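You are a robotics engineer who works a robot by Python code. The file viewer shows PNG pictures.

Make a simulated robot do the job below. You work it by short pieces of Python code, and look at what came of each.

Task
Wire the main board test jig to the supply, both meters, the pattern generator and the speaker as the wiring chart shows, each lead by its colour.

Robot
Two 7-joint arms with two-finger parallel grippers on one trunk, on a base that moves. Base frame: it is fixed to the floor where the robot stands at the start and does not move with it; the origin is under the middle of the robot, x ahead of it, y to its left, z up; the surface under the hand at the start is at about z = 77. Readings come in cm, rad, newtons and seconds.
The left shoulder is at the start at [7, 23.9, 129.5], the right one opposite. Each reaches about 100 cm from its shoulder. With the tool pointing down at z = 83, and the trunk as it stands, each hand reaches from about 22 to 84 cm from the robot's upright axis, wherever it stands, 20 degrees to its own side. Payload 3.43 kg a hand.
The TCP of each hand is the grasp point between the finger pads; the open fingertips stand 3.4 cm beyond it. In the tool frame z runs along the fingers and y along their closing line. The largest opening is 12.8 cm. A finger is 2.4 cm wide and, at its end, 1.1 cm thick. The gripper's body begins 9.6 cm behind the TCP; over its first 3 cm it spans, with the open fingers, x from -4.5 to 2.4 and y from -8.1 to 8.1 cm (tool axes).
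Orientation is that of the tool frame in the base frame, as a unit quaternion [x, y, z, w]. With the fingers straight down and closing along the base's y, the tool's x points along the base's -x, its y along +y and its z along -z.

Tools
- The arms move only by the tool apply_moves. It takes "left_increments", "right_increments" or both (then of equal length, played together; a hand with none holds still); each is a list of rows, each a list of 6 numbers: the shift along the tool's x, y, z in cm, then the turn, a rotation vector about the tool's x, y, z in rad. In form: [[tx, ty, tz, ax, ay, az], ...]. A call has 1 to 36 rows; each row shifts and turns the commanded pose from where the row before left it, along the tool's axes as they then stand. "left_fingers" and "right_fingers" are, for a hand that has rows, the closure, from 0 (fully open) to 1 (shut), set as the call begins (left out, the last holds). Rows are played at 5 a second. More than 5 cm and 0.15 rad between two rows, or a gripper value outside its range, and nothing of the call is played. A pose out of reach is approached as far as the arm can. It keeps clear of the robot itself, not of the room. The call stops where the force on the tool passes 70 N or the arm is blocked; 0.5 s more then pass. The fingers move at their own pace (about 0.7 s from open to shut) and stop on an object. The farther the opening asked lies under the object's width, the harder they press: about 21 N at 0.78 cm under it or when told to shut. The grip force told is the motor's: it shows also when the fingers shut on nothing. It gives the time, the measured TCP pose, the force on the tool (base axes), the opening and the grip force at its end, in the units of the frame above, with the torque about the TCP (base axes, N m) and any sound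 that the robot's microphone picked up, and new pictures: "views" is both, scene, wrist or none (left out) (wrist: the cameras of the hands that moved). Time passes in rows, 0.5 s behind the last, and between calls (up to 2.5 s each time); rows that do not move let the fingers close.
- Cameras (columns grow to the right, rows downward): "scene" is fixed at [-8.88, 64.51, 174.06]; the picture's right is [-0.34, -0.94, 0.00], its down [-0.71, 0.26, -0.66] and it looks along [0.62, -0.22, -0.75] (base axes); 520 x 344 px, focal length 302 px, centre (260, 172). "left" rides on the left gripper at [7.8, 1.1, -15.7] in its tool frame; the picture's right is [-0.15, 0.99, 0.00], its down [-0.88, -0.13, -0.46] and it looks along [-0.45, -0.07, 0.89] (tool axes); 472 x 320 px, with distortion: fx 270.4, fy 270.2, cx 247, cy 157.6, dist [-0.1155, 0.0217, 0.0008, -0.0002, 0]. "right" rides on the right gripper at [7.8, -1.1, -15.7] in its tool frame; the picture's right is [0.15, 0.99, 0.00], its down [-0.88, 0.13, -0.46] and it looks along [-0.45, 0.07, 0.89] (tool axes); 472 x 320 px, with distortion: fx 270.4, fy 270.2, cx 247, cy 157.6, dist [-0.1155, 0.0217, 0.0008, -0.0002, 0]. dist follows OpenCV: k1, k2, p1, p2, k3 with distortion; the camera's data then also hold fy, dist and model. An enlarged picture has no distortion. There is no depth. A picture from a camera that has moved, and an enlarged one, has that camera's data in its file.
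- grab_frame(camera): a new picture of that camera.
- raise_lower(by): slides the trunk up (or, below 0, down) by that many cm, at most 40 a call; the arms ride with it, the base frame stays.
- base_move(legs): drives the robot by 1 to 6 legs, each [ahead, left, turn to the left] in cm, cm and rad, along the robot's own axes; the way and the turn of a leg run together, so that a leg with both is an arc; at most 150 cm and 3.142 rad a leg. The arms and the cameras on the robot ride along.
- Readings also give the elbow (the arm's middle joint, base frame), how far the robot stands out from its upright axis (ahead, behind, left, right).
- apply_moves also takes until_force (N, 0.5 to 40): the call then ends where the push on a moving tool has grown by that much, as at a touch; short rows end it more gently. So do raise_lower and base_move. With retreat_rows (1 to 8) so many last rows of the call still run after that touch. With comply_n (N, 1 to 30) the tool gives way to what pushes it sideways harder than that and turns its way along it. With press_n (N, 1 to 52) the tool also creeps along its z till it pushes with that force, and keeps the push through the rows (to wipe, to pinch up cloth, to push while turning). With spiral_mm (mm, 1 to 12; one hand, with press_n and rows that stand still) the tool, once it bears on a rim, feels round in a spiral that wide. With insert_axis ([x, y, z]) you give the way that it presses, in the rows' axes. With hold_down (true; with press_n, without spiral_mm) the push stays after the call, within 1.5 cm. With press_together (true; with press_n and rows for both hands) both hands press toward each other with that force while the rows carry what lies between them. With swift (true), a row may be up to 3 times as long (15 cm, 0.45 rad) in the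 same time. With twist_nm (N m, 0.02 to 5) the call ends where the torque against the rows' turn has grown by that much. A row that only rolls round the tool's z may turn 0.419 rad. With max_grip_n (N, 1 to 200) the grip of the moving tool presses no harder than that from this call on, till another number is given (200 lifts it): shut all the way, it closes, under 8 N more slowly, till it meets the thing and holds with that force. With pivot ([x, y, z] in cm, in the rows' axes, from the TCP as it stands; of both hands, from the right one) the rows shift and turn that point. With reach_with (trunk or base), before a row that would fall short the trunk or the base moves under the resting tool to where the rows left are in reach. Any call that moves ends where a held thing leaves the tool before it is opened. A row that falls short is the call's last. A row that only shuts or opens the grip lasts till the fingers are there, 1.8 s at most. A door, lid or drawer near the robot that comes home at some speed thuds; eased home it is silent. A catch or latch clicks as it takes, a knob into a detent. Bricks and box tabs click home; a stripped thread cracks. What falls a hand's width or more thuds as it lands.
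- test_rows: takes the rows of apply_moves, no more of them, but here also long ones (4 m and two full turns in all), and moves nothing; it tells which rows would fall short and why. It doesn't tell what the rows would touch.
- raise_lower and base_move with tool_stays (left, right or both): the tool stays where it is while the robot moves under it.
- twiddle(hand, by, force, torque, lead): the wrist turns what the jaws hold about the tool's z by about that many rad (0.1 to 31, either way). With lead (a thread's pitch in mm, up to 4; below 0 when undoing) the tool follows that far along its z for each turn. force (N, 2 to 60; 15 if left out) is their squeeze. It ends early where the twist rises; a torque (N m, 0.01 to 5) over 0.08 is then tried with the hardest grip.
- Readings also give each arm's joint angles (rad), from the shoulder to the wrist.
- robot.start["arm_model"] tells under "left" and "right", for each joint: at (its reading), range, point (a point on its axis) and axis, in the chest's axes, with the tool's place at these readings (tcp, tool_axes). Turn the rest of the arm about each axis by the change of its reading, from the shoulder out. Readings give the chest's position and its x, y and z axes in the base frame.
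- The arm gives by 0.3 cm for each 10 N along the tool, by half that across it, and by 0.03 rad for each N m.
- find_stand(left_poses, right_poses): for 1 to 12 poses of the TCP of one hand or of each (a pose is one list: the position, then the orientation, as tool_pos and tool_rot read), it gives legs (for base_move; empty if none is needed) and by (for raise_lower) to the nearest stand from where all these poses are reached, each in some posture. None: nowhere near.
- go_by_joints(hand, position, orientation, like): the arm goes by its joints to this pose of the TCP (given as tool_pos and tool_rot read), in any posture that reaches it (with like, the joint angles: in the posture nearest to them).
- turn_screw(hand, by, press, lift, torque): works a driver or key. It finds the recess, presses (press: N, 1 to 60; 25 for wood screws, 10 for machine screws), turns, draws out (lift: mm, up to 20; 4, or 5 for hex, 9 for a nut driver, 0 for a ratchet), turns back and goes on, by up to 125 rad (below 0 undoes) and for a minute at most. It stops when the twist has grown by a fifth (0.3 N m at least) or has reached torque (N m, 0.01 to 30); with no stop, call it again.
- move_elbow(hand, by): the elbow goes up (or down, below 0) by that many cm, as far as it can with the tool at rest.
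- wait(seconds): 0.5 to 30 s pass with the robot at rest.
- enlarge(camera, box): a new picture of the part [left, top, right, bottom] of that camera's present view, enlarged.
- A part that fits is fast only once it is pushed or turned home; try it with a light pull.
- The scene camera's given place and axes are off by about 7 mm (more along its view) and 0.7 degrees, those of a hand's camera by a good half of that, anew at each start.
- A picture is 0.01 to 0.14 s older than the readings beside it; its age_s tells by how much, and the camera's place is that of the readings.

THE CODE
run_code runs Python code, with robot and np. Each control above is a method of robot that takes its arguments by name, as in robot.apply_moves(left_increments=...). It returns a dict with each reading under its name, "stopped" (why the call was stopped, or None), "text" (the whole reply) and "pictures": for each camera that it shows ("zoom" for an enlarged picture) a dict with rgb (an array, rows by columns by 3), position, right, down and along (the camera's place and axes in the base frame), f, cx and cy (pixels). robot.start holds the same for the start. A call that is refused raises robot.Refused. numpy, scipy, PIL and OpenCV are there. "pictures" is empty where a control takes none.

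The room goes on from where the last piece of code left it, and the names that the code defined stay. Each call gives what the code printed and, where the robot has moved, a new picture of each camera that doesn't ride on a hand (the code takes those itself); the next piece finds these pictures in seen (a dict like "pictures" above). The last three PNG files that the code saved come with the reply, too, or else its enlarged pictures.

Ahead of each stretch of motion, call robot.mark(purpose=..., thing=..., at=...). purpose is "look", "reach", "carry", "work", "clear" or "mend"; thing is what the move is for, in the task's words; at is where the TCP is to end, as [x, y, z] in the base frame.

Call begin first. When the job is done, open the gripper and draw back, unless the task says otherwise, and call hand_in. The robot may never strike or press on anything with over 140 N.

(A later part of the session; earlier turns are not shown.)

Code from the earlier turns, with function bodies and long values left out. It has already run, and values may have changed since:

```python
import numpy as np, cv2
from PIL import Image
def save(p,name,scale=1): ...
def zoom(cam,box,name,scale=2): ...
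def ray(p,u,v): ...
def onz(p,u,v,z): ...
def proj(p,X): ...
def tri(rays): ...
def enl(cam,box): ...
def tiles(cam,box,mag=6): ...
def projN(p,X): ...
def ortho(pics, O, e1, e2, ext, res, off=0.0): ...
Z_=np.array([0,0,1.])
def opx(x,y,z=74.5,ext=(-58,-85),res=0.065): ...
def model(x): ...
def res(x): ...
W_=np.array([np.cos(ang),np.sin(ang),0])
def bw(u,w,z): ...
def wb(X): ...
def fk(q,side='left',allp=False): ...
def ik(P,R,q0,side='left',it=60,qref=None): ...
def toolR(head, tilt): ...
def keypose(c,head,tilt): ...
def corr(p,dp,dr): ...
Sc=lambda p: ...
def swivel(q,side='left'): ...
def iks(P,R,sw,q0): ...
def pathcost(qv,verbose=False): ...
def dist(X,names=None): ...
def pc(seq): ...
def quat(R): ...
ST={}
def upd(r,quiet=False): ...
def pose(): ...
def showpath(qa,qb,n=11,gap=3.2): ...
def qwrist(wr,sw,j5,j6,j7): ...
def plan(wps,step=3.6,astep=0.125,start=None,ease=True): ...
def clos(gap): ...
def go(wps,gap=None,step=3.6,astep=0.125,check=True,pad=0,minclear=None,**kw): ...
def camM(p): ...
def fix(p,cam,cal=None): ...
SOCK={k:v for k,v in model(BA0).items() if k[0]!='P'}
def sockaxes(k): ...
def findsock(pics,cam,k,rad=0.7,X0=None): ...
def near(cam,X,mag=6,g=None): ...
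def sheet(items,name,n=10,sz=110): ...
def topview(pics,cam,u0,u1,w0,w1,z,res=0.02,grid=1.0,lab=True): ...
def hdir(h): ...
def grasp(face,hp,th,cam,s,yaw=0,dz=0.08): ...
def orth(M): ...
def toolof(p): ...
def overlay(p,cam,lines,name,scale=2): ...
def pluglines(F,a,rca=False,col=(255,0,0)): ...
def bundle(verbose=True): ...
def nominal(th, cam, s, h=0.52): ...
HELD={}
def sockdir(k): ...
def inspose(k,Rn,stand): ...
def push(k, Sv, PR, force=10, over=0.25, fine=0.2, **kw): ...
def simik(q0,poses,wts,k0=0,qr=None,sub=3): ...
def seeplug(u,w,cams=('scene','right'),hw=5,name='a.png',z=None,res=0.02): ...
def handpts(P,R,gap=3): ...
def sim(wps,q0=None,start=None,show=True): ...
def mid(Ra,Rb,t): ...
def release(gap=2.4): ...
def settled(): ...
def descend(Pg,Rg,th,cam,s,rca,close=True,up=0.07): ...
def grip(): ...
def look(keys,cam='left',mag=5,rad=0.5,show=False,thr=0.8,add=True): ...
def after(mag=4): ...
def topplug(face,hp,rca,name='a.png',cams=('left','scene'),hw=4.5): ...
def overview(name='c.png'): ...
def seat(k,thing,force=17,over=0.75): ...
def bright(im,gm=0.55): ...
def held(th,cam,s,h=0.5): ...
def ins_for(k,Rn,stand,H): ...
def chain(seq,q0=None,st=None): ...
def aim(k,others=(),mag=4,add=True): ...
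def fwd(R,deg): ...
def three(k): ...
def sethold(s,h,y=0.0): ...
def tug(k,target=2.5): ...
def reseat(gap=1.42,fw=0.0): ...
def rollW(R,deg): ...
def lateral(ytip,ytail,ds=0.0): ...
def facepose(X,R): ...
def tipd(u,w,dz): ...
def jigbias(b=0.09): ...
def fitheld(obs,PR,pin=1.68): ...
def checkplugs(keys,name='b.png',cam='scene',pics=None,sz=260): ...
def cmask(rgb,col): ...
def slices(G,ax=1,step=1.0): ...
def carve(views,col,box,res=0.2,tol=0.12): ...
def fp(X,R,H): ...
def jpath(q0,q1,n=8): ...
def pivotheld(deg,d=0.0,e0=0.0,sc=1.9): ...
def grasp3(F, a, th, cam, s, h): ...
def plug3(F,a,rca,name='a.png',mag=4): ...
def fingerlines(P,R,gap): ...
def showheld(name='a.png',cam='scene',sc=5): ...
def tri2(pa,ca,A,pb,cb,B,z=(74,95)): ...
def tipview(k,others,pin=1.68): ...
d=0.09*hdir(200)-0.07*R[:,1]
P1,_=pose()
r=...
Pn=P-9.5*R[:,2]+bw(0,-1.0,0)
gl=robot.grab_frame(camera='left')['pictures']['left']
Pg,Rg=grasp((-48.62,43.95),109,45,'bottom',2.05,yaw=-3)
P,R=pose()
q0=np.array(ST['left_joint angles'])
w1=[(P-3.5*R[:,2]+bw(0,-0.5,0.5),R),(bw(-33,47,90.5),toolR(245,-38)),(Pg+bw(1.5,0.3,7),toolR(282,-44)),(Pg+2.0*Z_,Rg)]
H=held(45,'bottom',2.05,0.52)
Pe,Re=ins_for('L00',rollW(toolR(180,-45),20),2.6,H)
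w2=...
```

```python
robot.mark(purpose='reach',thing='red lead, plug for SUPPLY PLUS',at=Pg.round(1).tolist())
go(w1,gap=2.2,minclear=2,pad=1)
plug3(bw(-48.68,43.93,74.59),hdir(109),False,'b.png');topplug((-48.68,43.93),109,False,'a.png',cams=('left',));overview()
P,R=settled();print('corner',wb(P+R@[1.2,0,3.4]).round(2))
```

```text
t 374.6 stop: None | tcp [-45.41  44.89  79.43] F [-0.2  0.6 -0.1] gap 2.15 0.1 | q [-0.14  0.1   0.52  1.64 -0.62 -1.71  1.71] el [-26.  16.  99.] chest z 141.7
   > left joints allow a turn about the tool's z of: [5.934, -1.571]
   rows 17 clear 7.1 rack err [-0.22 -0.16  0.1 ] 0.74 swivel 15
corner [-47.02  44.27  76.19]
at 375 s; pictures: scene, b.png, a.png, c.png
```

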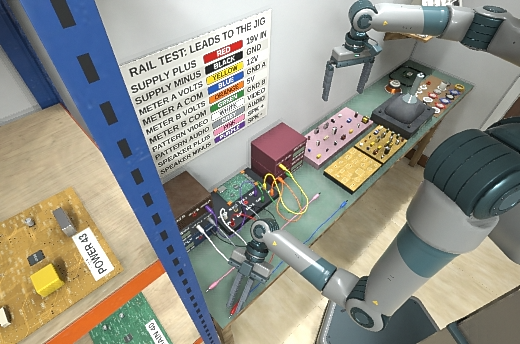

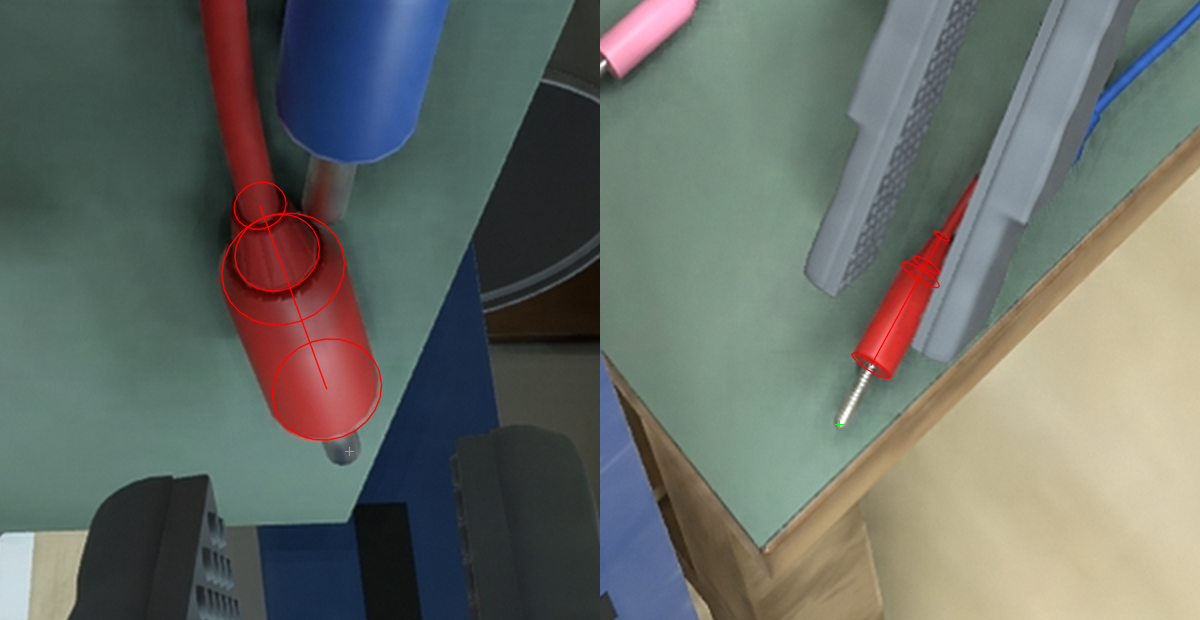

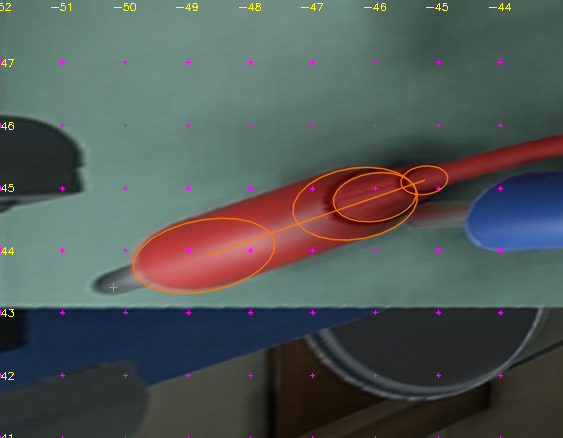

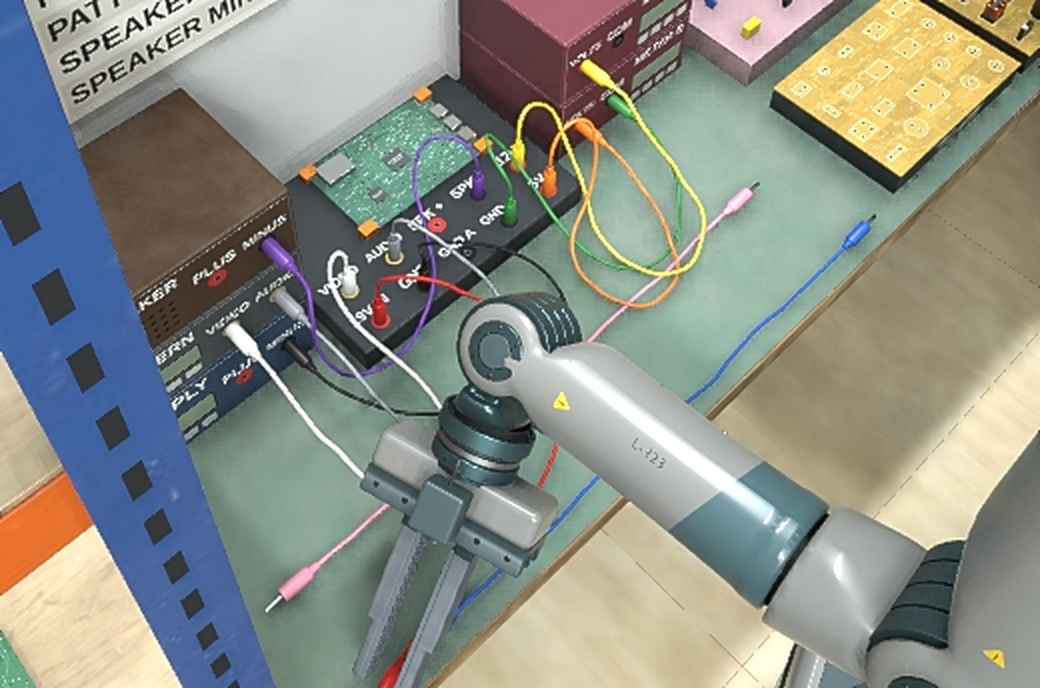

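```python
Pg,Rg=grasp((-48.7,43.97),109,45,'bottom',1.98,yaw=-2)
print(descend(Pg,Rg,45,'bottom',2.05,False));showheld('b.png')
```

```text
t 377.8 stop: None | tcp [-45.24  45.03  77.37] F [-0.4 -0.   0.3] gap 2.15 0.1 | q [-0.12  0.1   0.53  1.58 -0.62 -1.66  1.74] el [-25.  16.  99.] chest z 141.7
   > left joints allow a turn about the tool's z of: [5.934, -1.571]
   > a touch in row 11; it went on from row 13
corner [-46.66  44.62  74.07] err [ 0.14 -0.01  0.  ]
gap 1.07 21.4 [ 0.2 -0.2 -0.3]
True
at 379 s; pictures: scene, a.png, b.png
```

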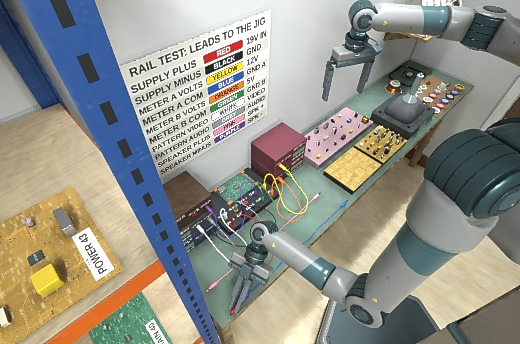

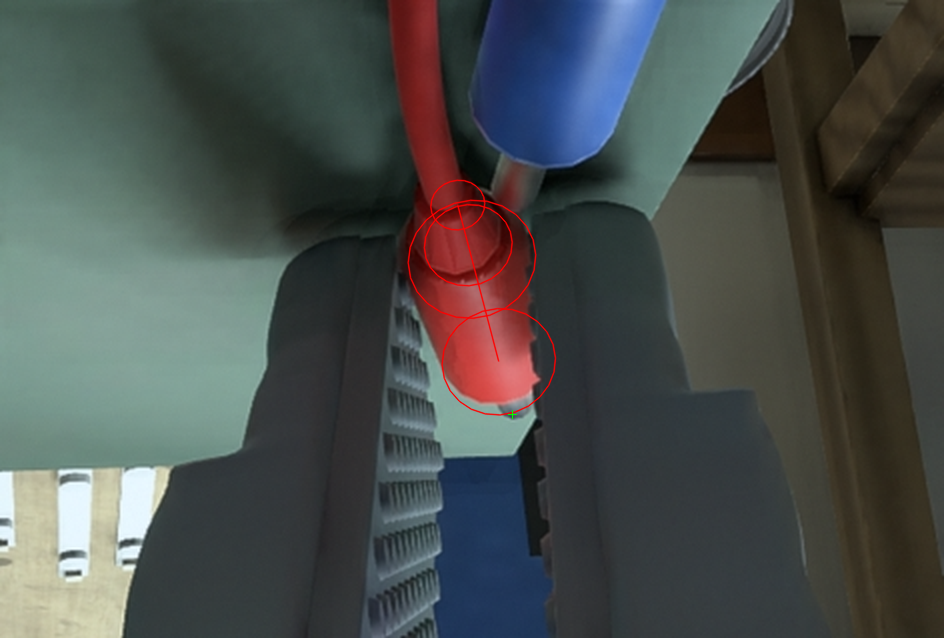

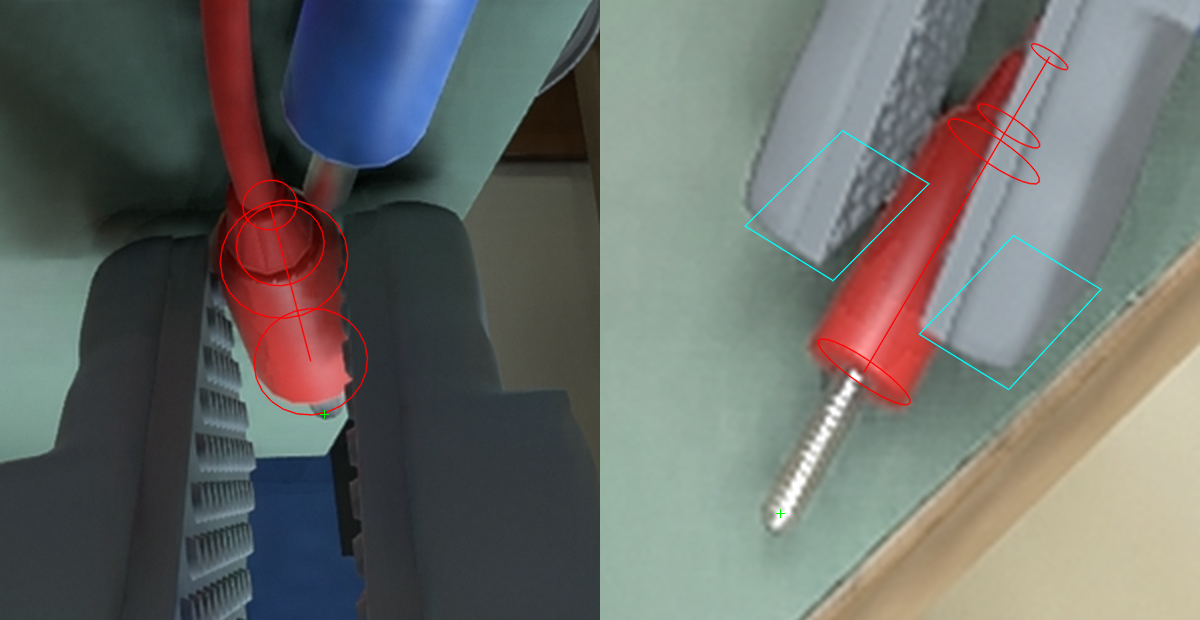

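```python
sethold(2.15,0.39,0);lateral(0.03,-0.07)
Pe,Re=inspose('L00',rollW(toolR(180,-45),20),2.6)
w2=[facepose((-48.2,45.3,77.3),toolR(278,-45)),facepose((-42,50,81.5),toolR(230,-45)),facepose((-37.3,56.5,81),rollW(toolR(192,-45),14)),facepose((-38.5,62.5,78.3),Re),(Pe,Re)]
sim(w2)
robot.mark(purpose='carry',thing='red lead, plug for SUPPLY PLUS',at=Pe.round(1).tolist())
go(w2,minclear=1.5,step=3.0,pad=1)
aim('L00',['L02']);overview()
save(robot.grab_frame(camera='left')['pictures']['left'],'b.png',2)
```

```text
sim rows 19 q [-0.36  0.73 -0.1   1.65 -0.21 -0.81  0.89] sw [15, 23, 33, 47, 59, 74, 77] 77 limit margin 0.34 j 6 |j6|min 0.81 forearm-rack 15.0 other 21.1 hand 3.0 lstack
t 382.8 stop: None | tcp [-39.69  64.36  80.5 ] F [-0.4 -0.9 -0.9] gap 1.06 21.1 | q [-0.37  0.73 -0.08  1.66 -0.21 -0.82  0.88] el [-48.  20. 111.] chest z 141.78
   > left joints allow a turn about the tool's z of: [4.887, -3.84]
   rows 20 clear 3.0 lstack err [-0.17  0.19 -0.04] 0.04 swivel 76
L00 0.44 [-0.08  0.    0.14] | 
offset [0. 0. 0.] lat [ 0.2   0.   -0.21] dist 2.39 axis [-0.001  1.    -0.002]
at 383 s; pictures: scene, a.png, c.png, b.png
```

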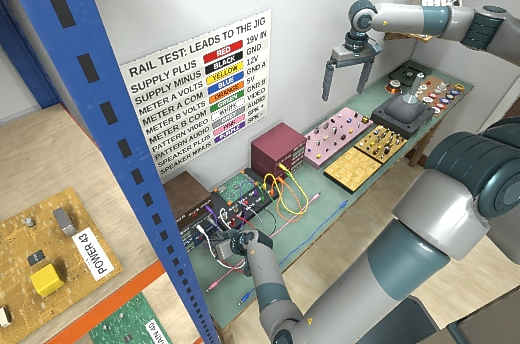

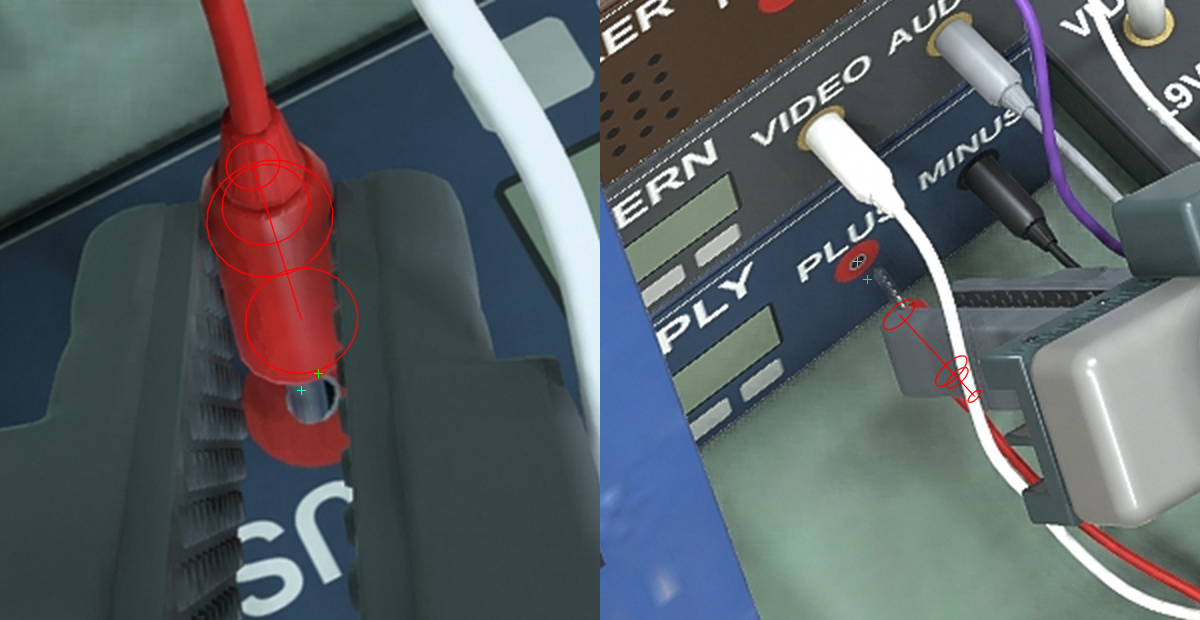

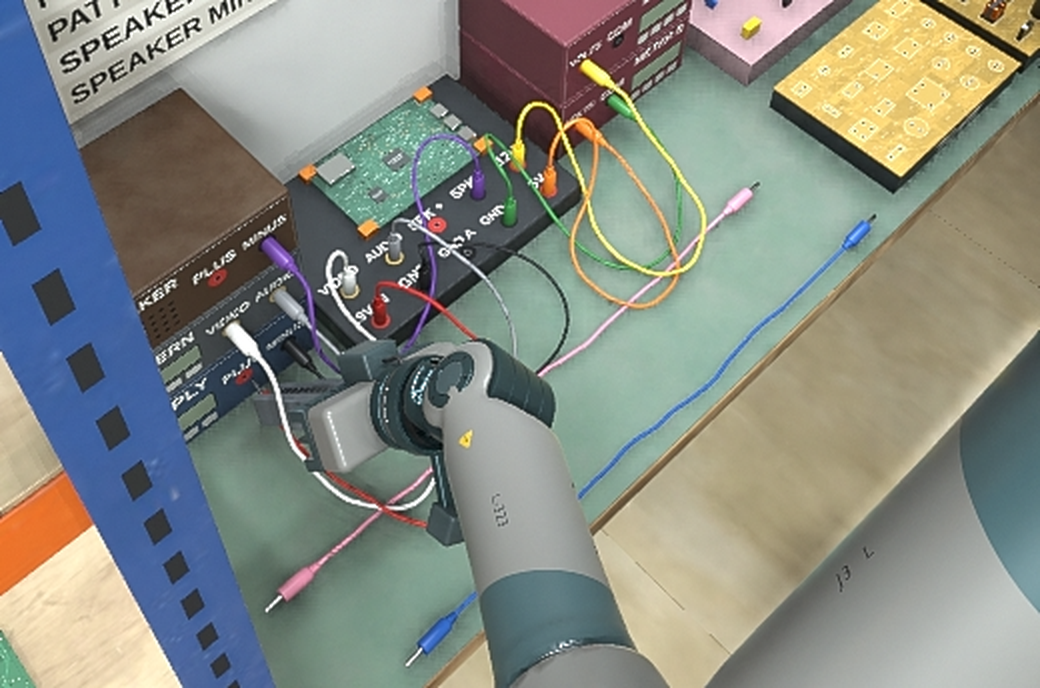

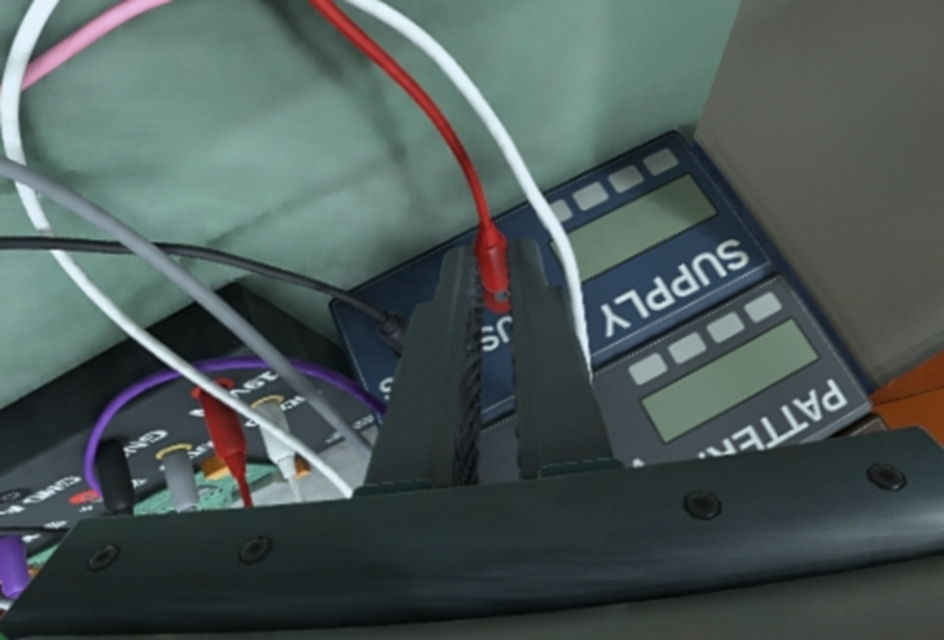

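```python
P,R=settled();F=P+R@HELD['F'];a=R@HELD['a']
pl=near('left',F-1.2*a,5);ps=near('scene',F,6)
q=dict(pl);q['rgb']=bright(pl['rgb'],0.8);overlay(q,'left',[],'a.png')
q=dict(ps);q['rgb']=bright(ps['rgb'],0.7);i2=overlay(q,'scene',fingerlines(P,R,1.06),None,6);c=((proj(fix(ps,'scene'),F)+.5)*6).astype(int);print(c)
Image.fromarray(i2[c[1]-350:c[1]+350,c[0]-350:c[0]+350]).save('b.png')
```

```text
[1557 1033]
at 383 s; pictures: a.png, b.png
```

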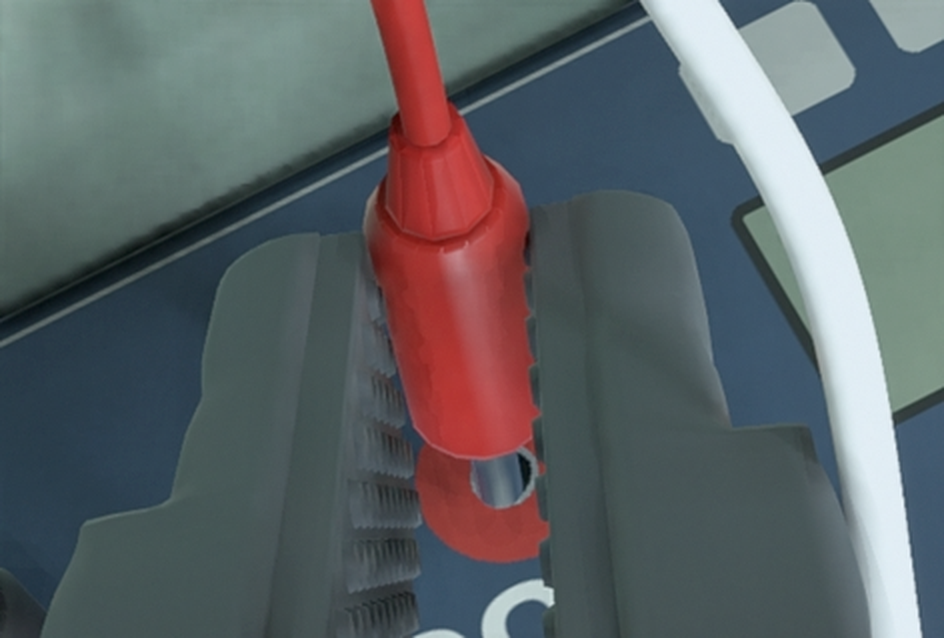

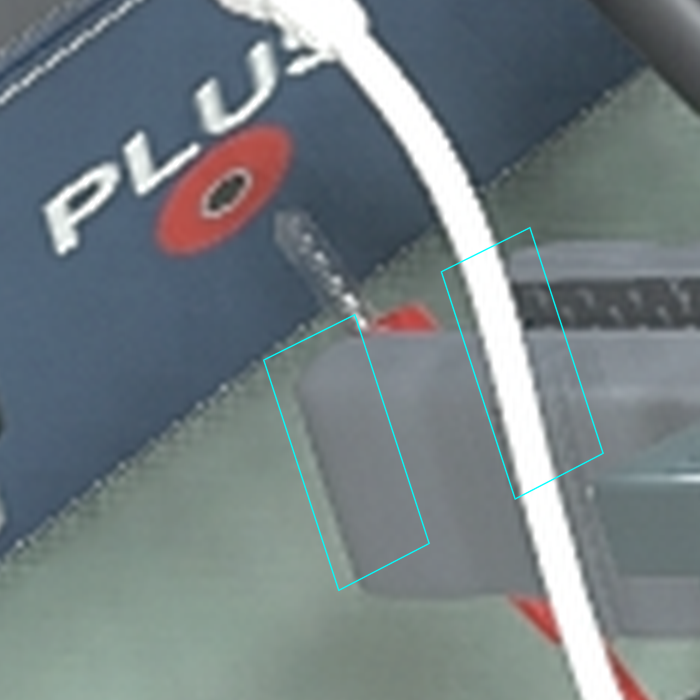

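```python
obs=[(pl,'left',3.67,425,124),(pl,'left',2.85,440,195),(pl,'left',0,480,397),(pl,'left',-1.48,502,483),(ps,'scene',-1.48,(1207+291-22)/3,(683+227-8)/3),(ps,'scene',-0.3,(1207+355-22)/3,(683+315-8)/3)]
Fh,ah=fitheld(obs,(P,R));H0=dict(HELD);HELD.update(F=Fh,a=ah)
print(np.degrees(np.arctan2(H0['a'][0],H0['a'][2])),wb(R@ah).round(3),wb(P+R@Fh).round(2))
C=np.array([1.2,0,3.4]);s_=(Fh-C)@ah;p_=-np.cross([0,1,0],ah);print('s',s_,'h',(Fh-C)@p_,'fingertip behind face',(Fh-np.array([-1.2,0,3.4]))@ah)
showheld('a.png')
```

```text
cost 0.8 F [-0.75 -0.07  4.64] angle [-54.9  -0.3] grip centre [ 0.89 -0.06  3.49] was [ 0.82 -0.04  3.23]
-45.00000000000001 [0.08  0.985 0.151] [-40.53  68.19  78.11]
s 2.3078229062970044 h 0.10052562016751915 fingertip behind face 0.3445844571754933
at 383 s; pictures: a.png
```

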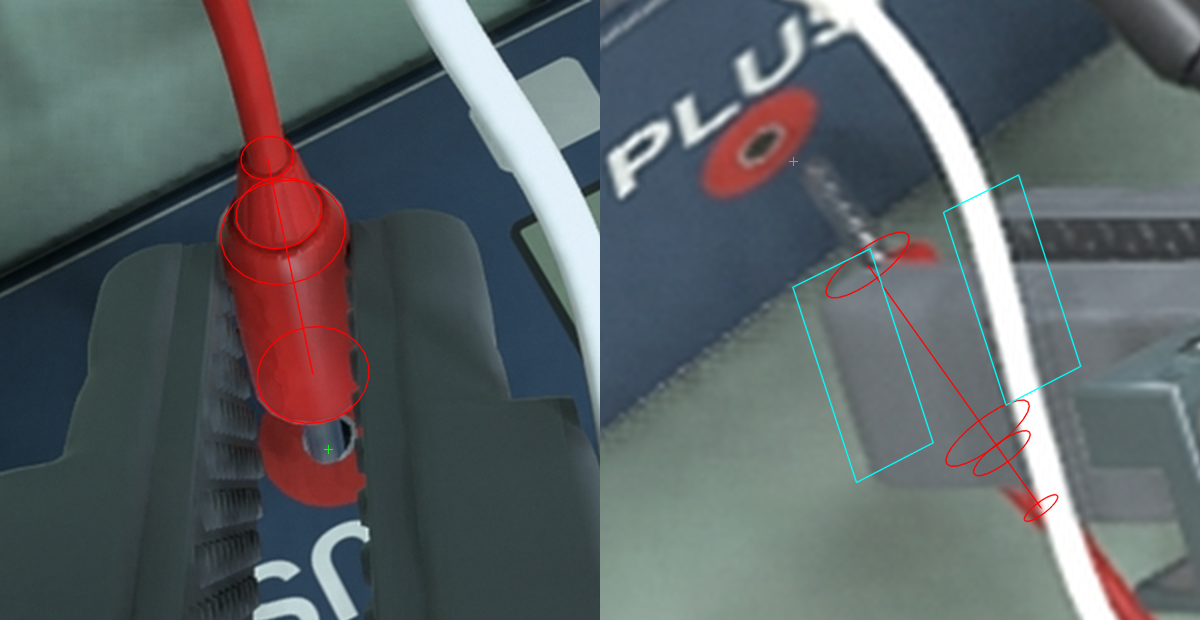

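```python
def backp(p,cam,u,v,k,sc=2):
    q=fix(p,cam);u,v=(u+.5)/sc-.5,(v+.5)/sc-.5;d=q['along']+(u-q['cx'])/q['f']*q['right']+(v-q['cy'])/q['f']*q['down'];n=sockdir(k)
    return q['position']+d*((SOCK[k]-q['position'])@n)/(d@n)
S=backp(pl,'left',505,476,'L00');print('S',wb(S).round(2),wb(S-SOCK['L00']).round(2),'tip',wb(P+R@(Fh+1.68*ah)).round(2))
_,Re=inspose('L00',R,2);tip=HELD['F']+1.68*HELD['a'];T=P+R@tip;Tn=S-0.55*W_
Rm=mid(R,Re,0.5);wps=[((T+Tn)/2-0.1*W_-Rm@tip,Rm),(Tn-Re@tip,Re)]
sim(wps)
robot.mark(purpose='mend',thing='red lead into SUPPLY PLUS',at=wps[-1][0].round(1).tolist())
go(wps,step=0.5,astep=0.05,pad=1,minclear=0.8)
P,R=settled();F=P+R@HELD['F'];a=R@HELD['a'];pl=near('left',F-1.2*a,5);q=dict(pl);q['rgb']=bright(pl['rgb'],0.8)
overlay(q,'left',pluglines(F,a,False)+[([S],(0,255,255)),([F+a*((S-F)@W_)],(255,255,0))],'a.png');showheld('b.png');print(wb(F+1.68*a).round(2),wb(a).round(3))
```

```text
S [-40.52  70.48  77.98] [-0.09 -0.    0.15] tip [-40.39  69.85  78.36]
sim rows 3 q [-0.26  0.78 -0.14  1.66  0.02 -1.01  0.79] sw [76, 75, 74] 74 limit margin 0.82 j 1 |j6|min 0.87 forearm-rack 13.6 other 19.3 hand 2.6 lstack
t 384.3 stop: None | tcp [-39.44  64.92  81.33] F [ 0.9 -0.9  0.2] gap 1.06 21.1 | q [-0.28  0.79 -0.13  1.68  0.02 -1.02  0.79] el [-48.  24. 112.] chest z 141.78
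   > left joints allow a turn about the tool's z of: [4.712, -5.585]
   rows 6 clear 2.6 lstack err [-0.02 -0.05  0.16] 0.29 swivel 75
[-40.5   69.86  78.03] [ 0.002  1.    -0.002]
at 384 s; pictures: scene, a.png, b.png
```

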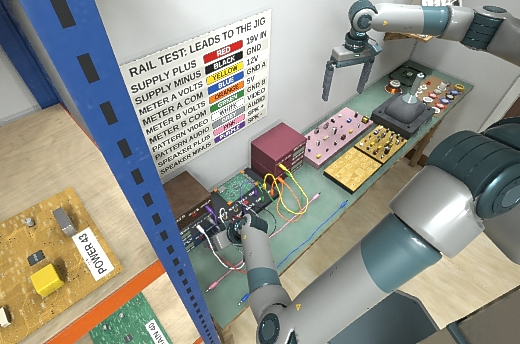

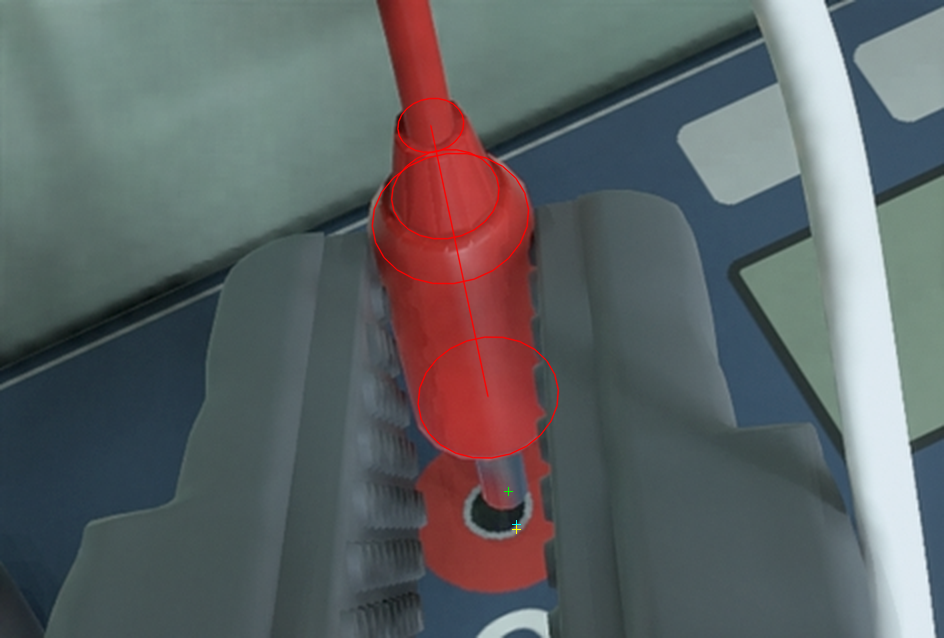

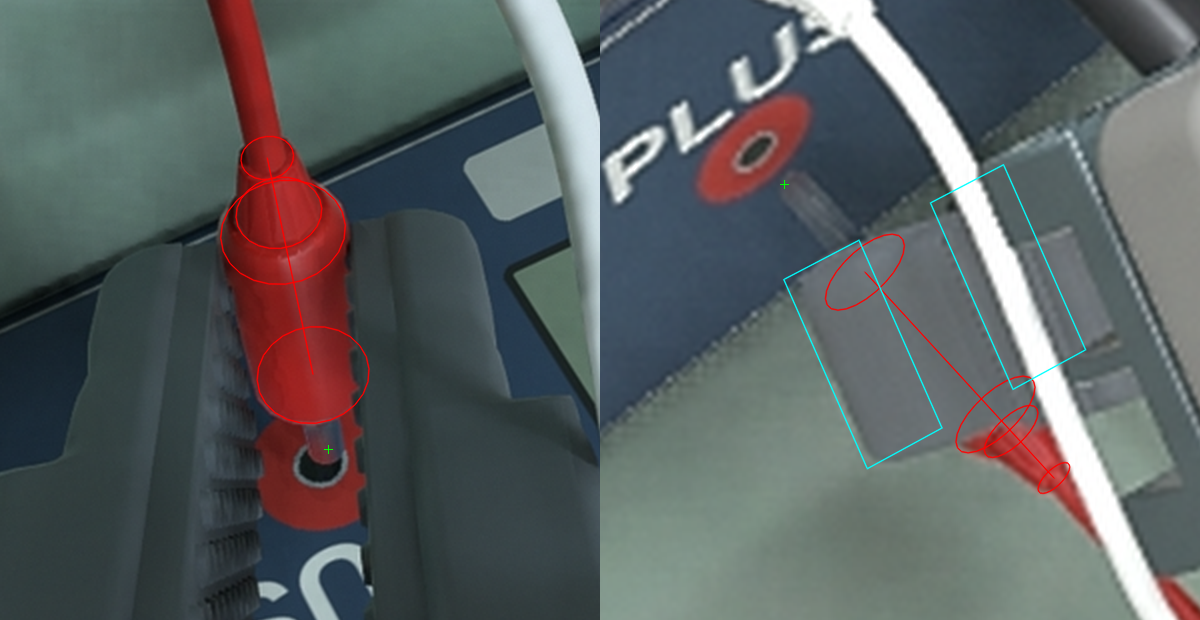

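```python
S=backp(pl,'left',502,511,'L00');T=F+1.68*a;e=S-T;lat=e-(e@W_)*W_;print(wb(e).round(2))
robot.mark(purpose='work',thing='red lead into SUPPLY PLUS',at=(P+S-F).round(1).tolist())
rows=[[*(R.T@(lat*0.7+0.1*W_)),0,0,0],[*(R.T@(lat*0.3+0.15*W_)),0,0,0]]+[[*(R.T@(0.22*W_)),0,0,0]]*5
r=upd(robot.apply_moves(left_increments=rows,until_force=6))
P,R=settled();F=P+R@HELD['F'];print('face to go',((S-F)@W_).round(2));showheld('a.png')
```

```text
[ 0.03  0.63 -0.23]
t 386.1 stop: None | tcp [-39.31  66.18  81.05] F [ 0.2 -1.5 -1.3] gap 1.06 21.1 | q [-0.24  0.79 -0.14  1.64  0.04 -1.01  0.77] el [-48.  25. 111.] chest z 141.78
   > left joints allow a turn about the tool's z of: [4.712, -5.585]
face to go 1.07
at 386 s; pictures: scene, a.png
```

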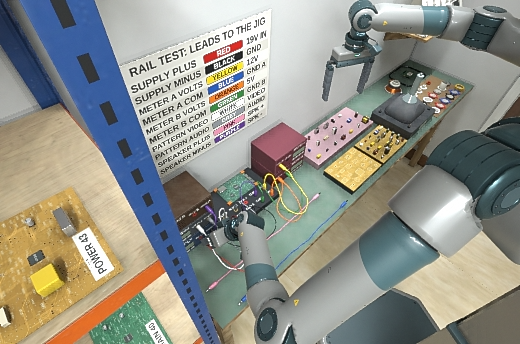

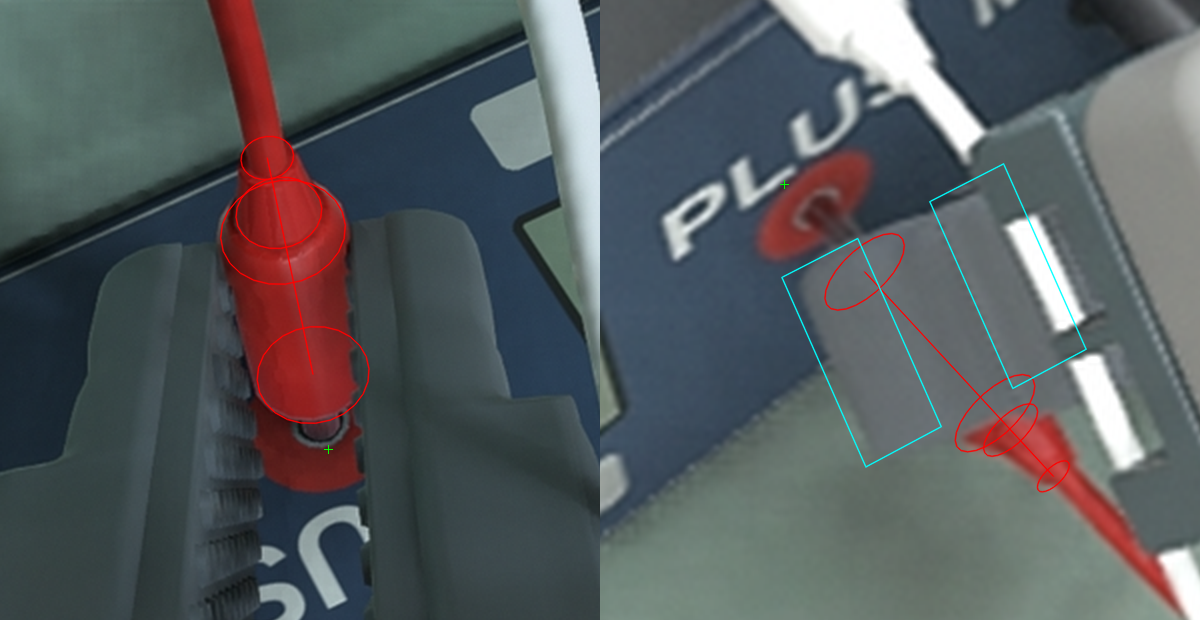

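```python
P,R=pose()
r=upd(robot.apply_moves(left_increments=[[*(R.T@(0.22*W_)),0,0,0]]*8,until_force=20))
P,R=pose();F=P+R@HELD['F'];print('face to go',((S-F)@W_).round(2))
if 'snap' in r['text']: tug('L00',target=5)
showheld('a.png')
```

```text
t 388.2 stop: None | tcp [-39.43  67.28  80.95] F [ -0.5 -12.3   0.8] gap 1.06 20.6 | q [-0.2   0.79 -0.16  1.6   0.05 -1.01  0.76] el [-48.  26. 111.] chest z 141.81
   > left joints allow a turn about the tool's z of: [5.061, -5.585]
   > heard: snap
face to go -0.05
tug: pull 1.1 moved -0.04 []
at 389 s; pictures: scene, a.png
```

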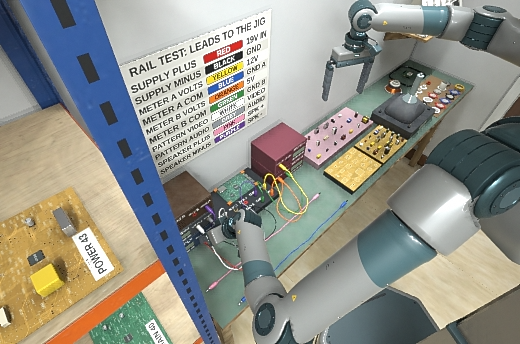

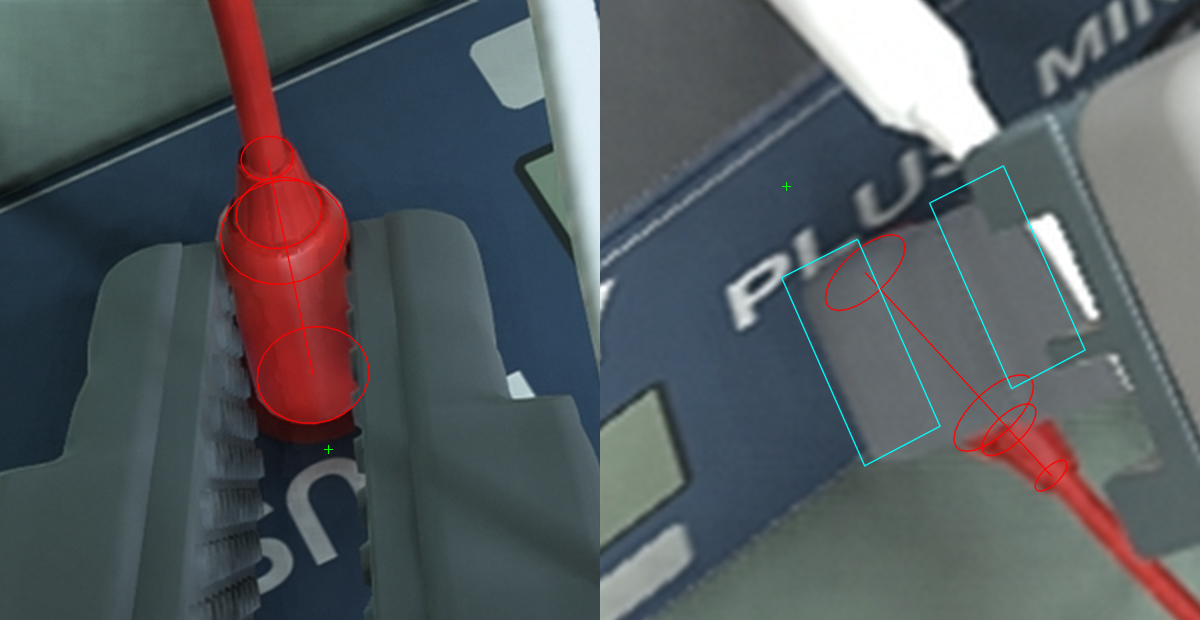

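```python
P,R=pose()
w0=[(P-2*R[:,2]+bw(0,-0.5,0),R),(P-3*R[:,2]+bw(0.8,-4.5,0),R),(P-4.5*R[:,2]+bw(1.5,-9,0),R)]
sim(w0)
robot.mark(purpose='clear',thing='red lead',at=w0[-1][0].round(1).tolist())
release(1.7);go(w0,step=2.5)
gl=robot.grab_frame(camera='left')['pictures']['left'];save(gl,'b.png',2);overview()
save(near('scene',bw(-37,62,83),6),'a.png',2)
```

```text
sim rows 5 q [-0.5   0.77 -0.08  1.97 -0.08 -1.16  0.89] sw [74, 75, 76, 78, 79] 79 limit margin 0.54 j 4 |j6|min 1.03 forearm-rack 13.1 other 18.4 hand 1.5 lstack
t 392.3 stop: None | tcp [-36.56  55.83  84.47] F [ 0.3 -0.5 -0.3] gap 1.65 0.1 | q [-0.5   0.76 -0.08  1.98 -0.1  -1.18  0.9 ] el [-51.  17. 113.] chest z 141.7
   > left joints allow a turn about the tool's z of: [4.712, -2.793]
   rows 6 clear 1.3 lstack err [0.13 0.18 0.05] 0.5 swivel 78
at 392 s; pictures: scene, b.png, c.png, a.png
```

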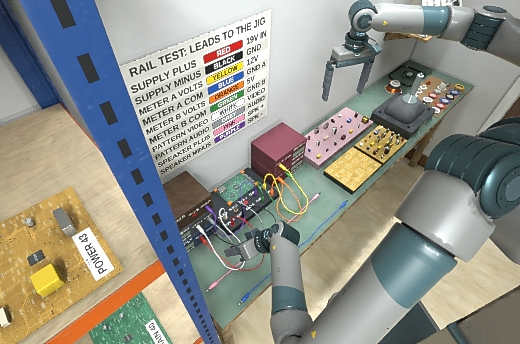

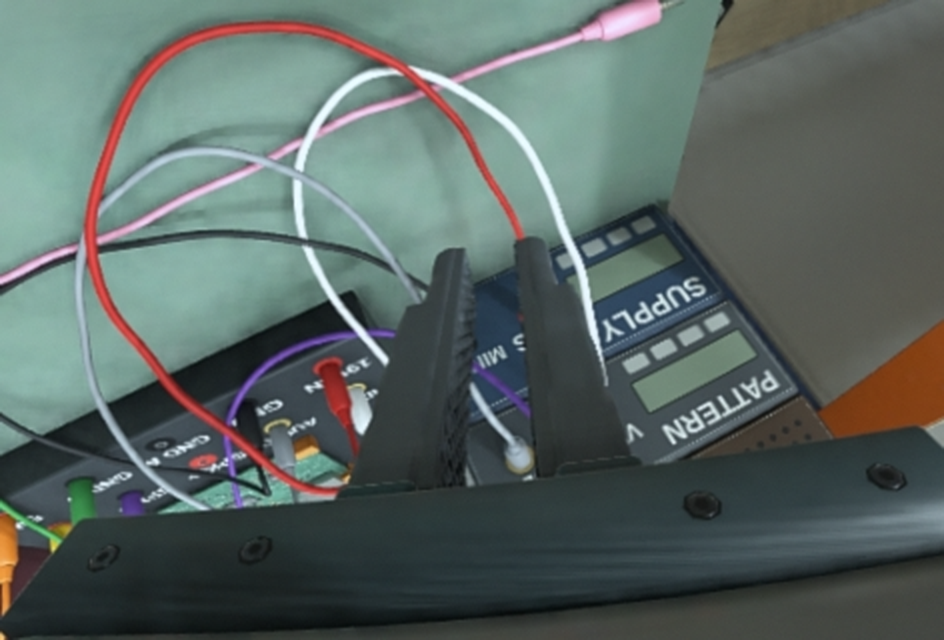

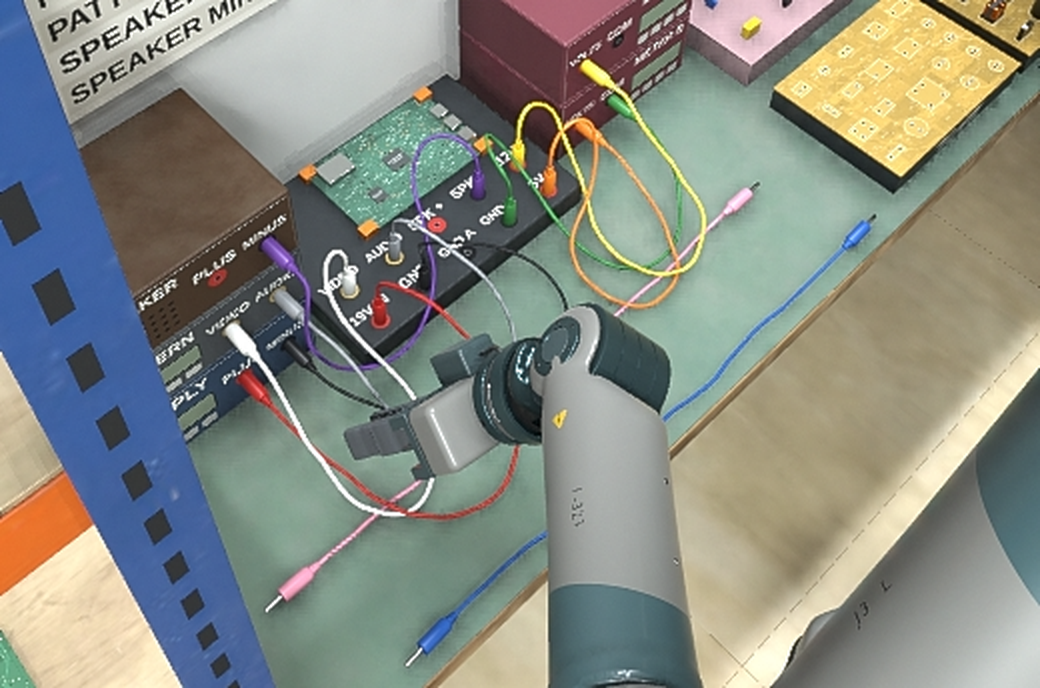

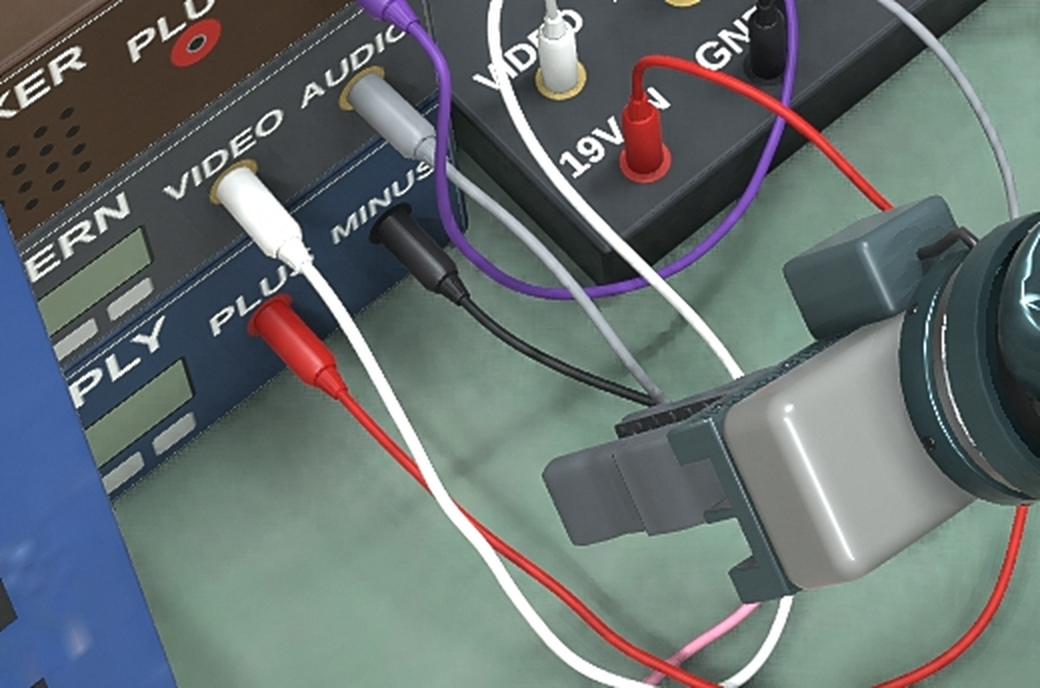

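```python
topplug((7.82,54.98),270,False,'c.png',cams=('right','scene'))
Pg,Rg=grasp((8.08,55.05),270,49,'top',1.88)
P,R=pose()
w1=[(bw(-33,50,87),rollW(toolR(184,-36),18)),(bw(-23,48,87),toolR(208,-32)),(bw(-10,48,86),fwd(toolR(235,0),10)),(Pg+bw(-0.5,-1.5,6.5),toolR(264,42)),(Pg+1.8*Z_,Rg)]
q,st=sim(w1)
robot.mark(purpose='reach',thing='pink lead, plug for SPK+',at=Pg.round(1).tolist())
go(w1,gap=2.3,minclear=2,pad=1)
topplug((8.08,55.05),270,False,'a.png',cams=('left',));overview('b.png')
```

```text
sim rows 22 q [ 0.14 -0.17  0.57  1.47  0.62 -1.61  1.44] sw [78, 53, 22, 3, -10, -20] -20 limit margin 0.16 j 6 |j6|min 1.21 forearm-rack 18.5 other 19.4 hand 7.3 jig
t 397.7 stop: None | tcp [ 4.29 54.91 78.86] F [-0.6  0.2 -0.4] gap 2.23 0.0 | q [ 0.11 -0.15  0.52  1.49  0.67 -1.59  1.48] el [-12.  21. 100.] chest z 141.71
   > left joints allow a turn about the tool's z of: [4.887, -0.175]
   rows 23 clear 7.3 jig err [-0.14 -0.14 -0.16] 0.39 swivel -17
at 398 s; pictures: scene, c.png, a.png, b.png
```

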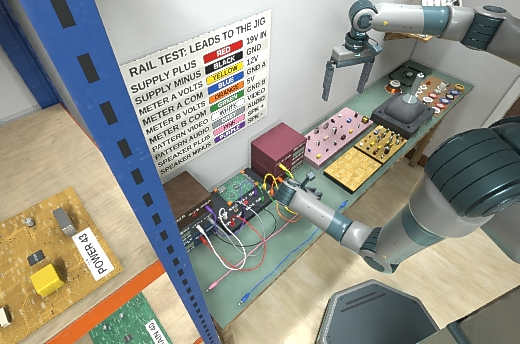

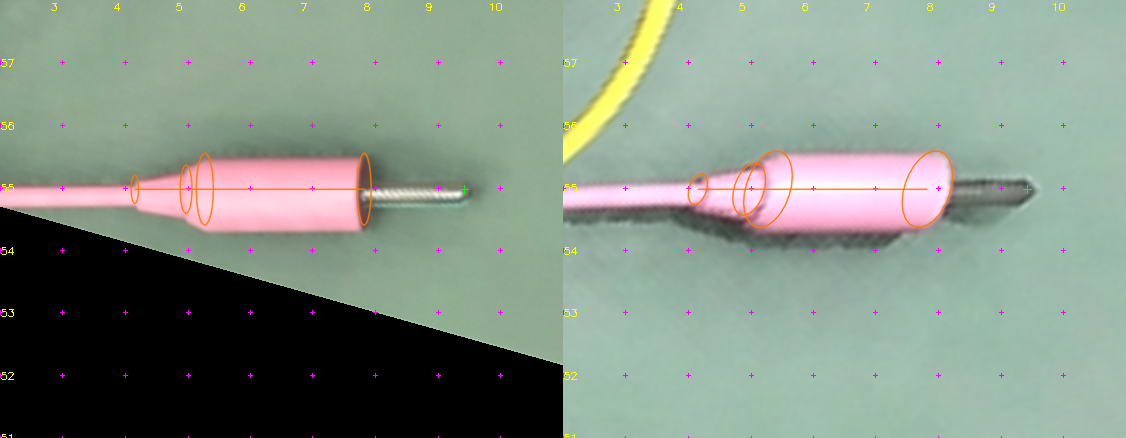

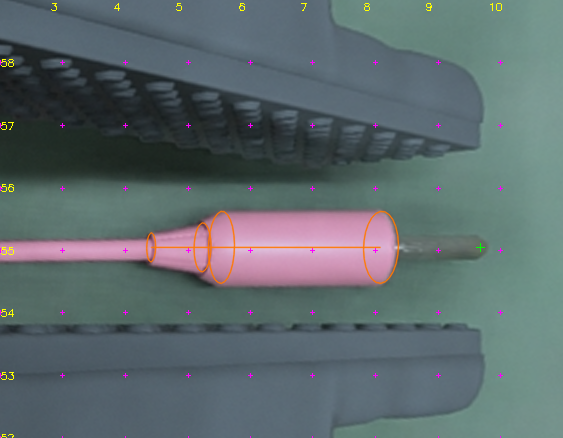

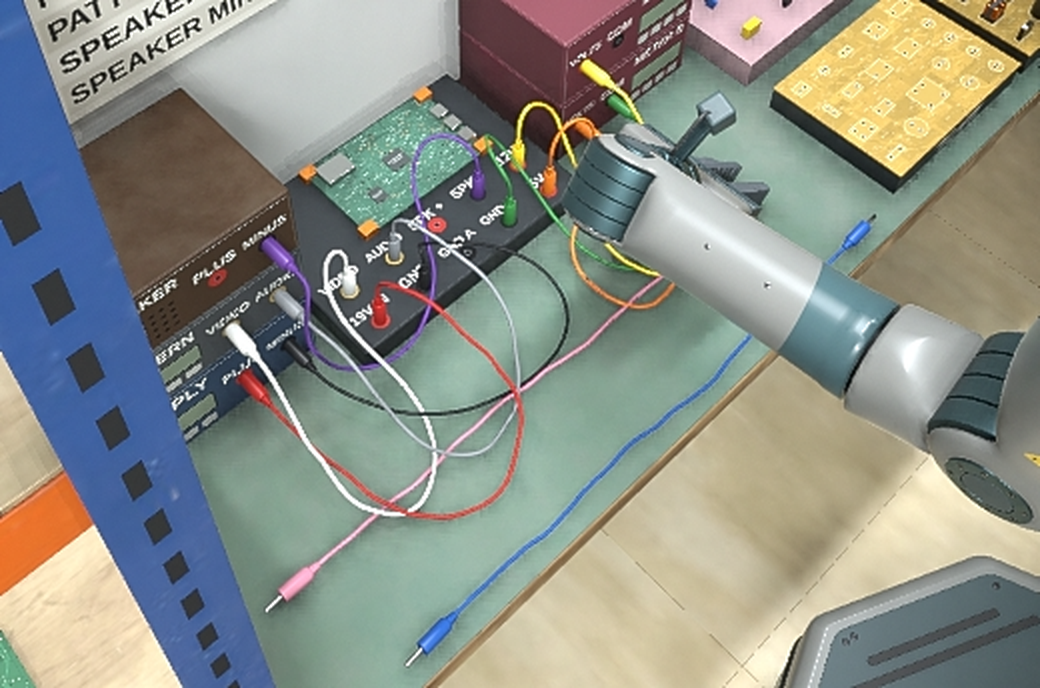

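```python
Pg,Rg=grasp((8.08,55.03),270,49,'top',1.88)
print(descend(Pg,Rg,49,'top',1.88,False,up=0.02))
ps=near('scene',bw(-19,67,80),6);save(ps,'b.png',2)
pr=near('right',bw(-20,68,80),4);save(pr,'c.png',2)
```

```text
t 400.2 stop: None | tcp [ 4.38 54.95 77.11] F [-0.  -0.3  1.3] gap 2.24 0.1 | q [ 0.12 -0.14  0.52  1.42  0.68 -1.55  1.43] el [-12.  22. 100.] chest z 141.71
   > left joints allow a turn about the tool's z of: [4.887, -0.349]
   > a touch in row 8; it went on from row 13
corner [ 6.2  54.85 73.99] err [-0.02 -0.17 -0.1 ]
gap 1.06 20.5 [-1.1  0.3  1.1]
True
at 401 s; pictures: scene, a.png, b.png, c.png
```

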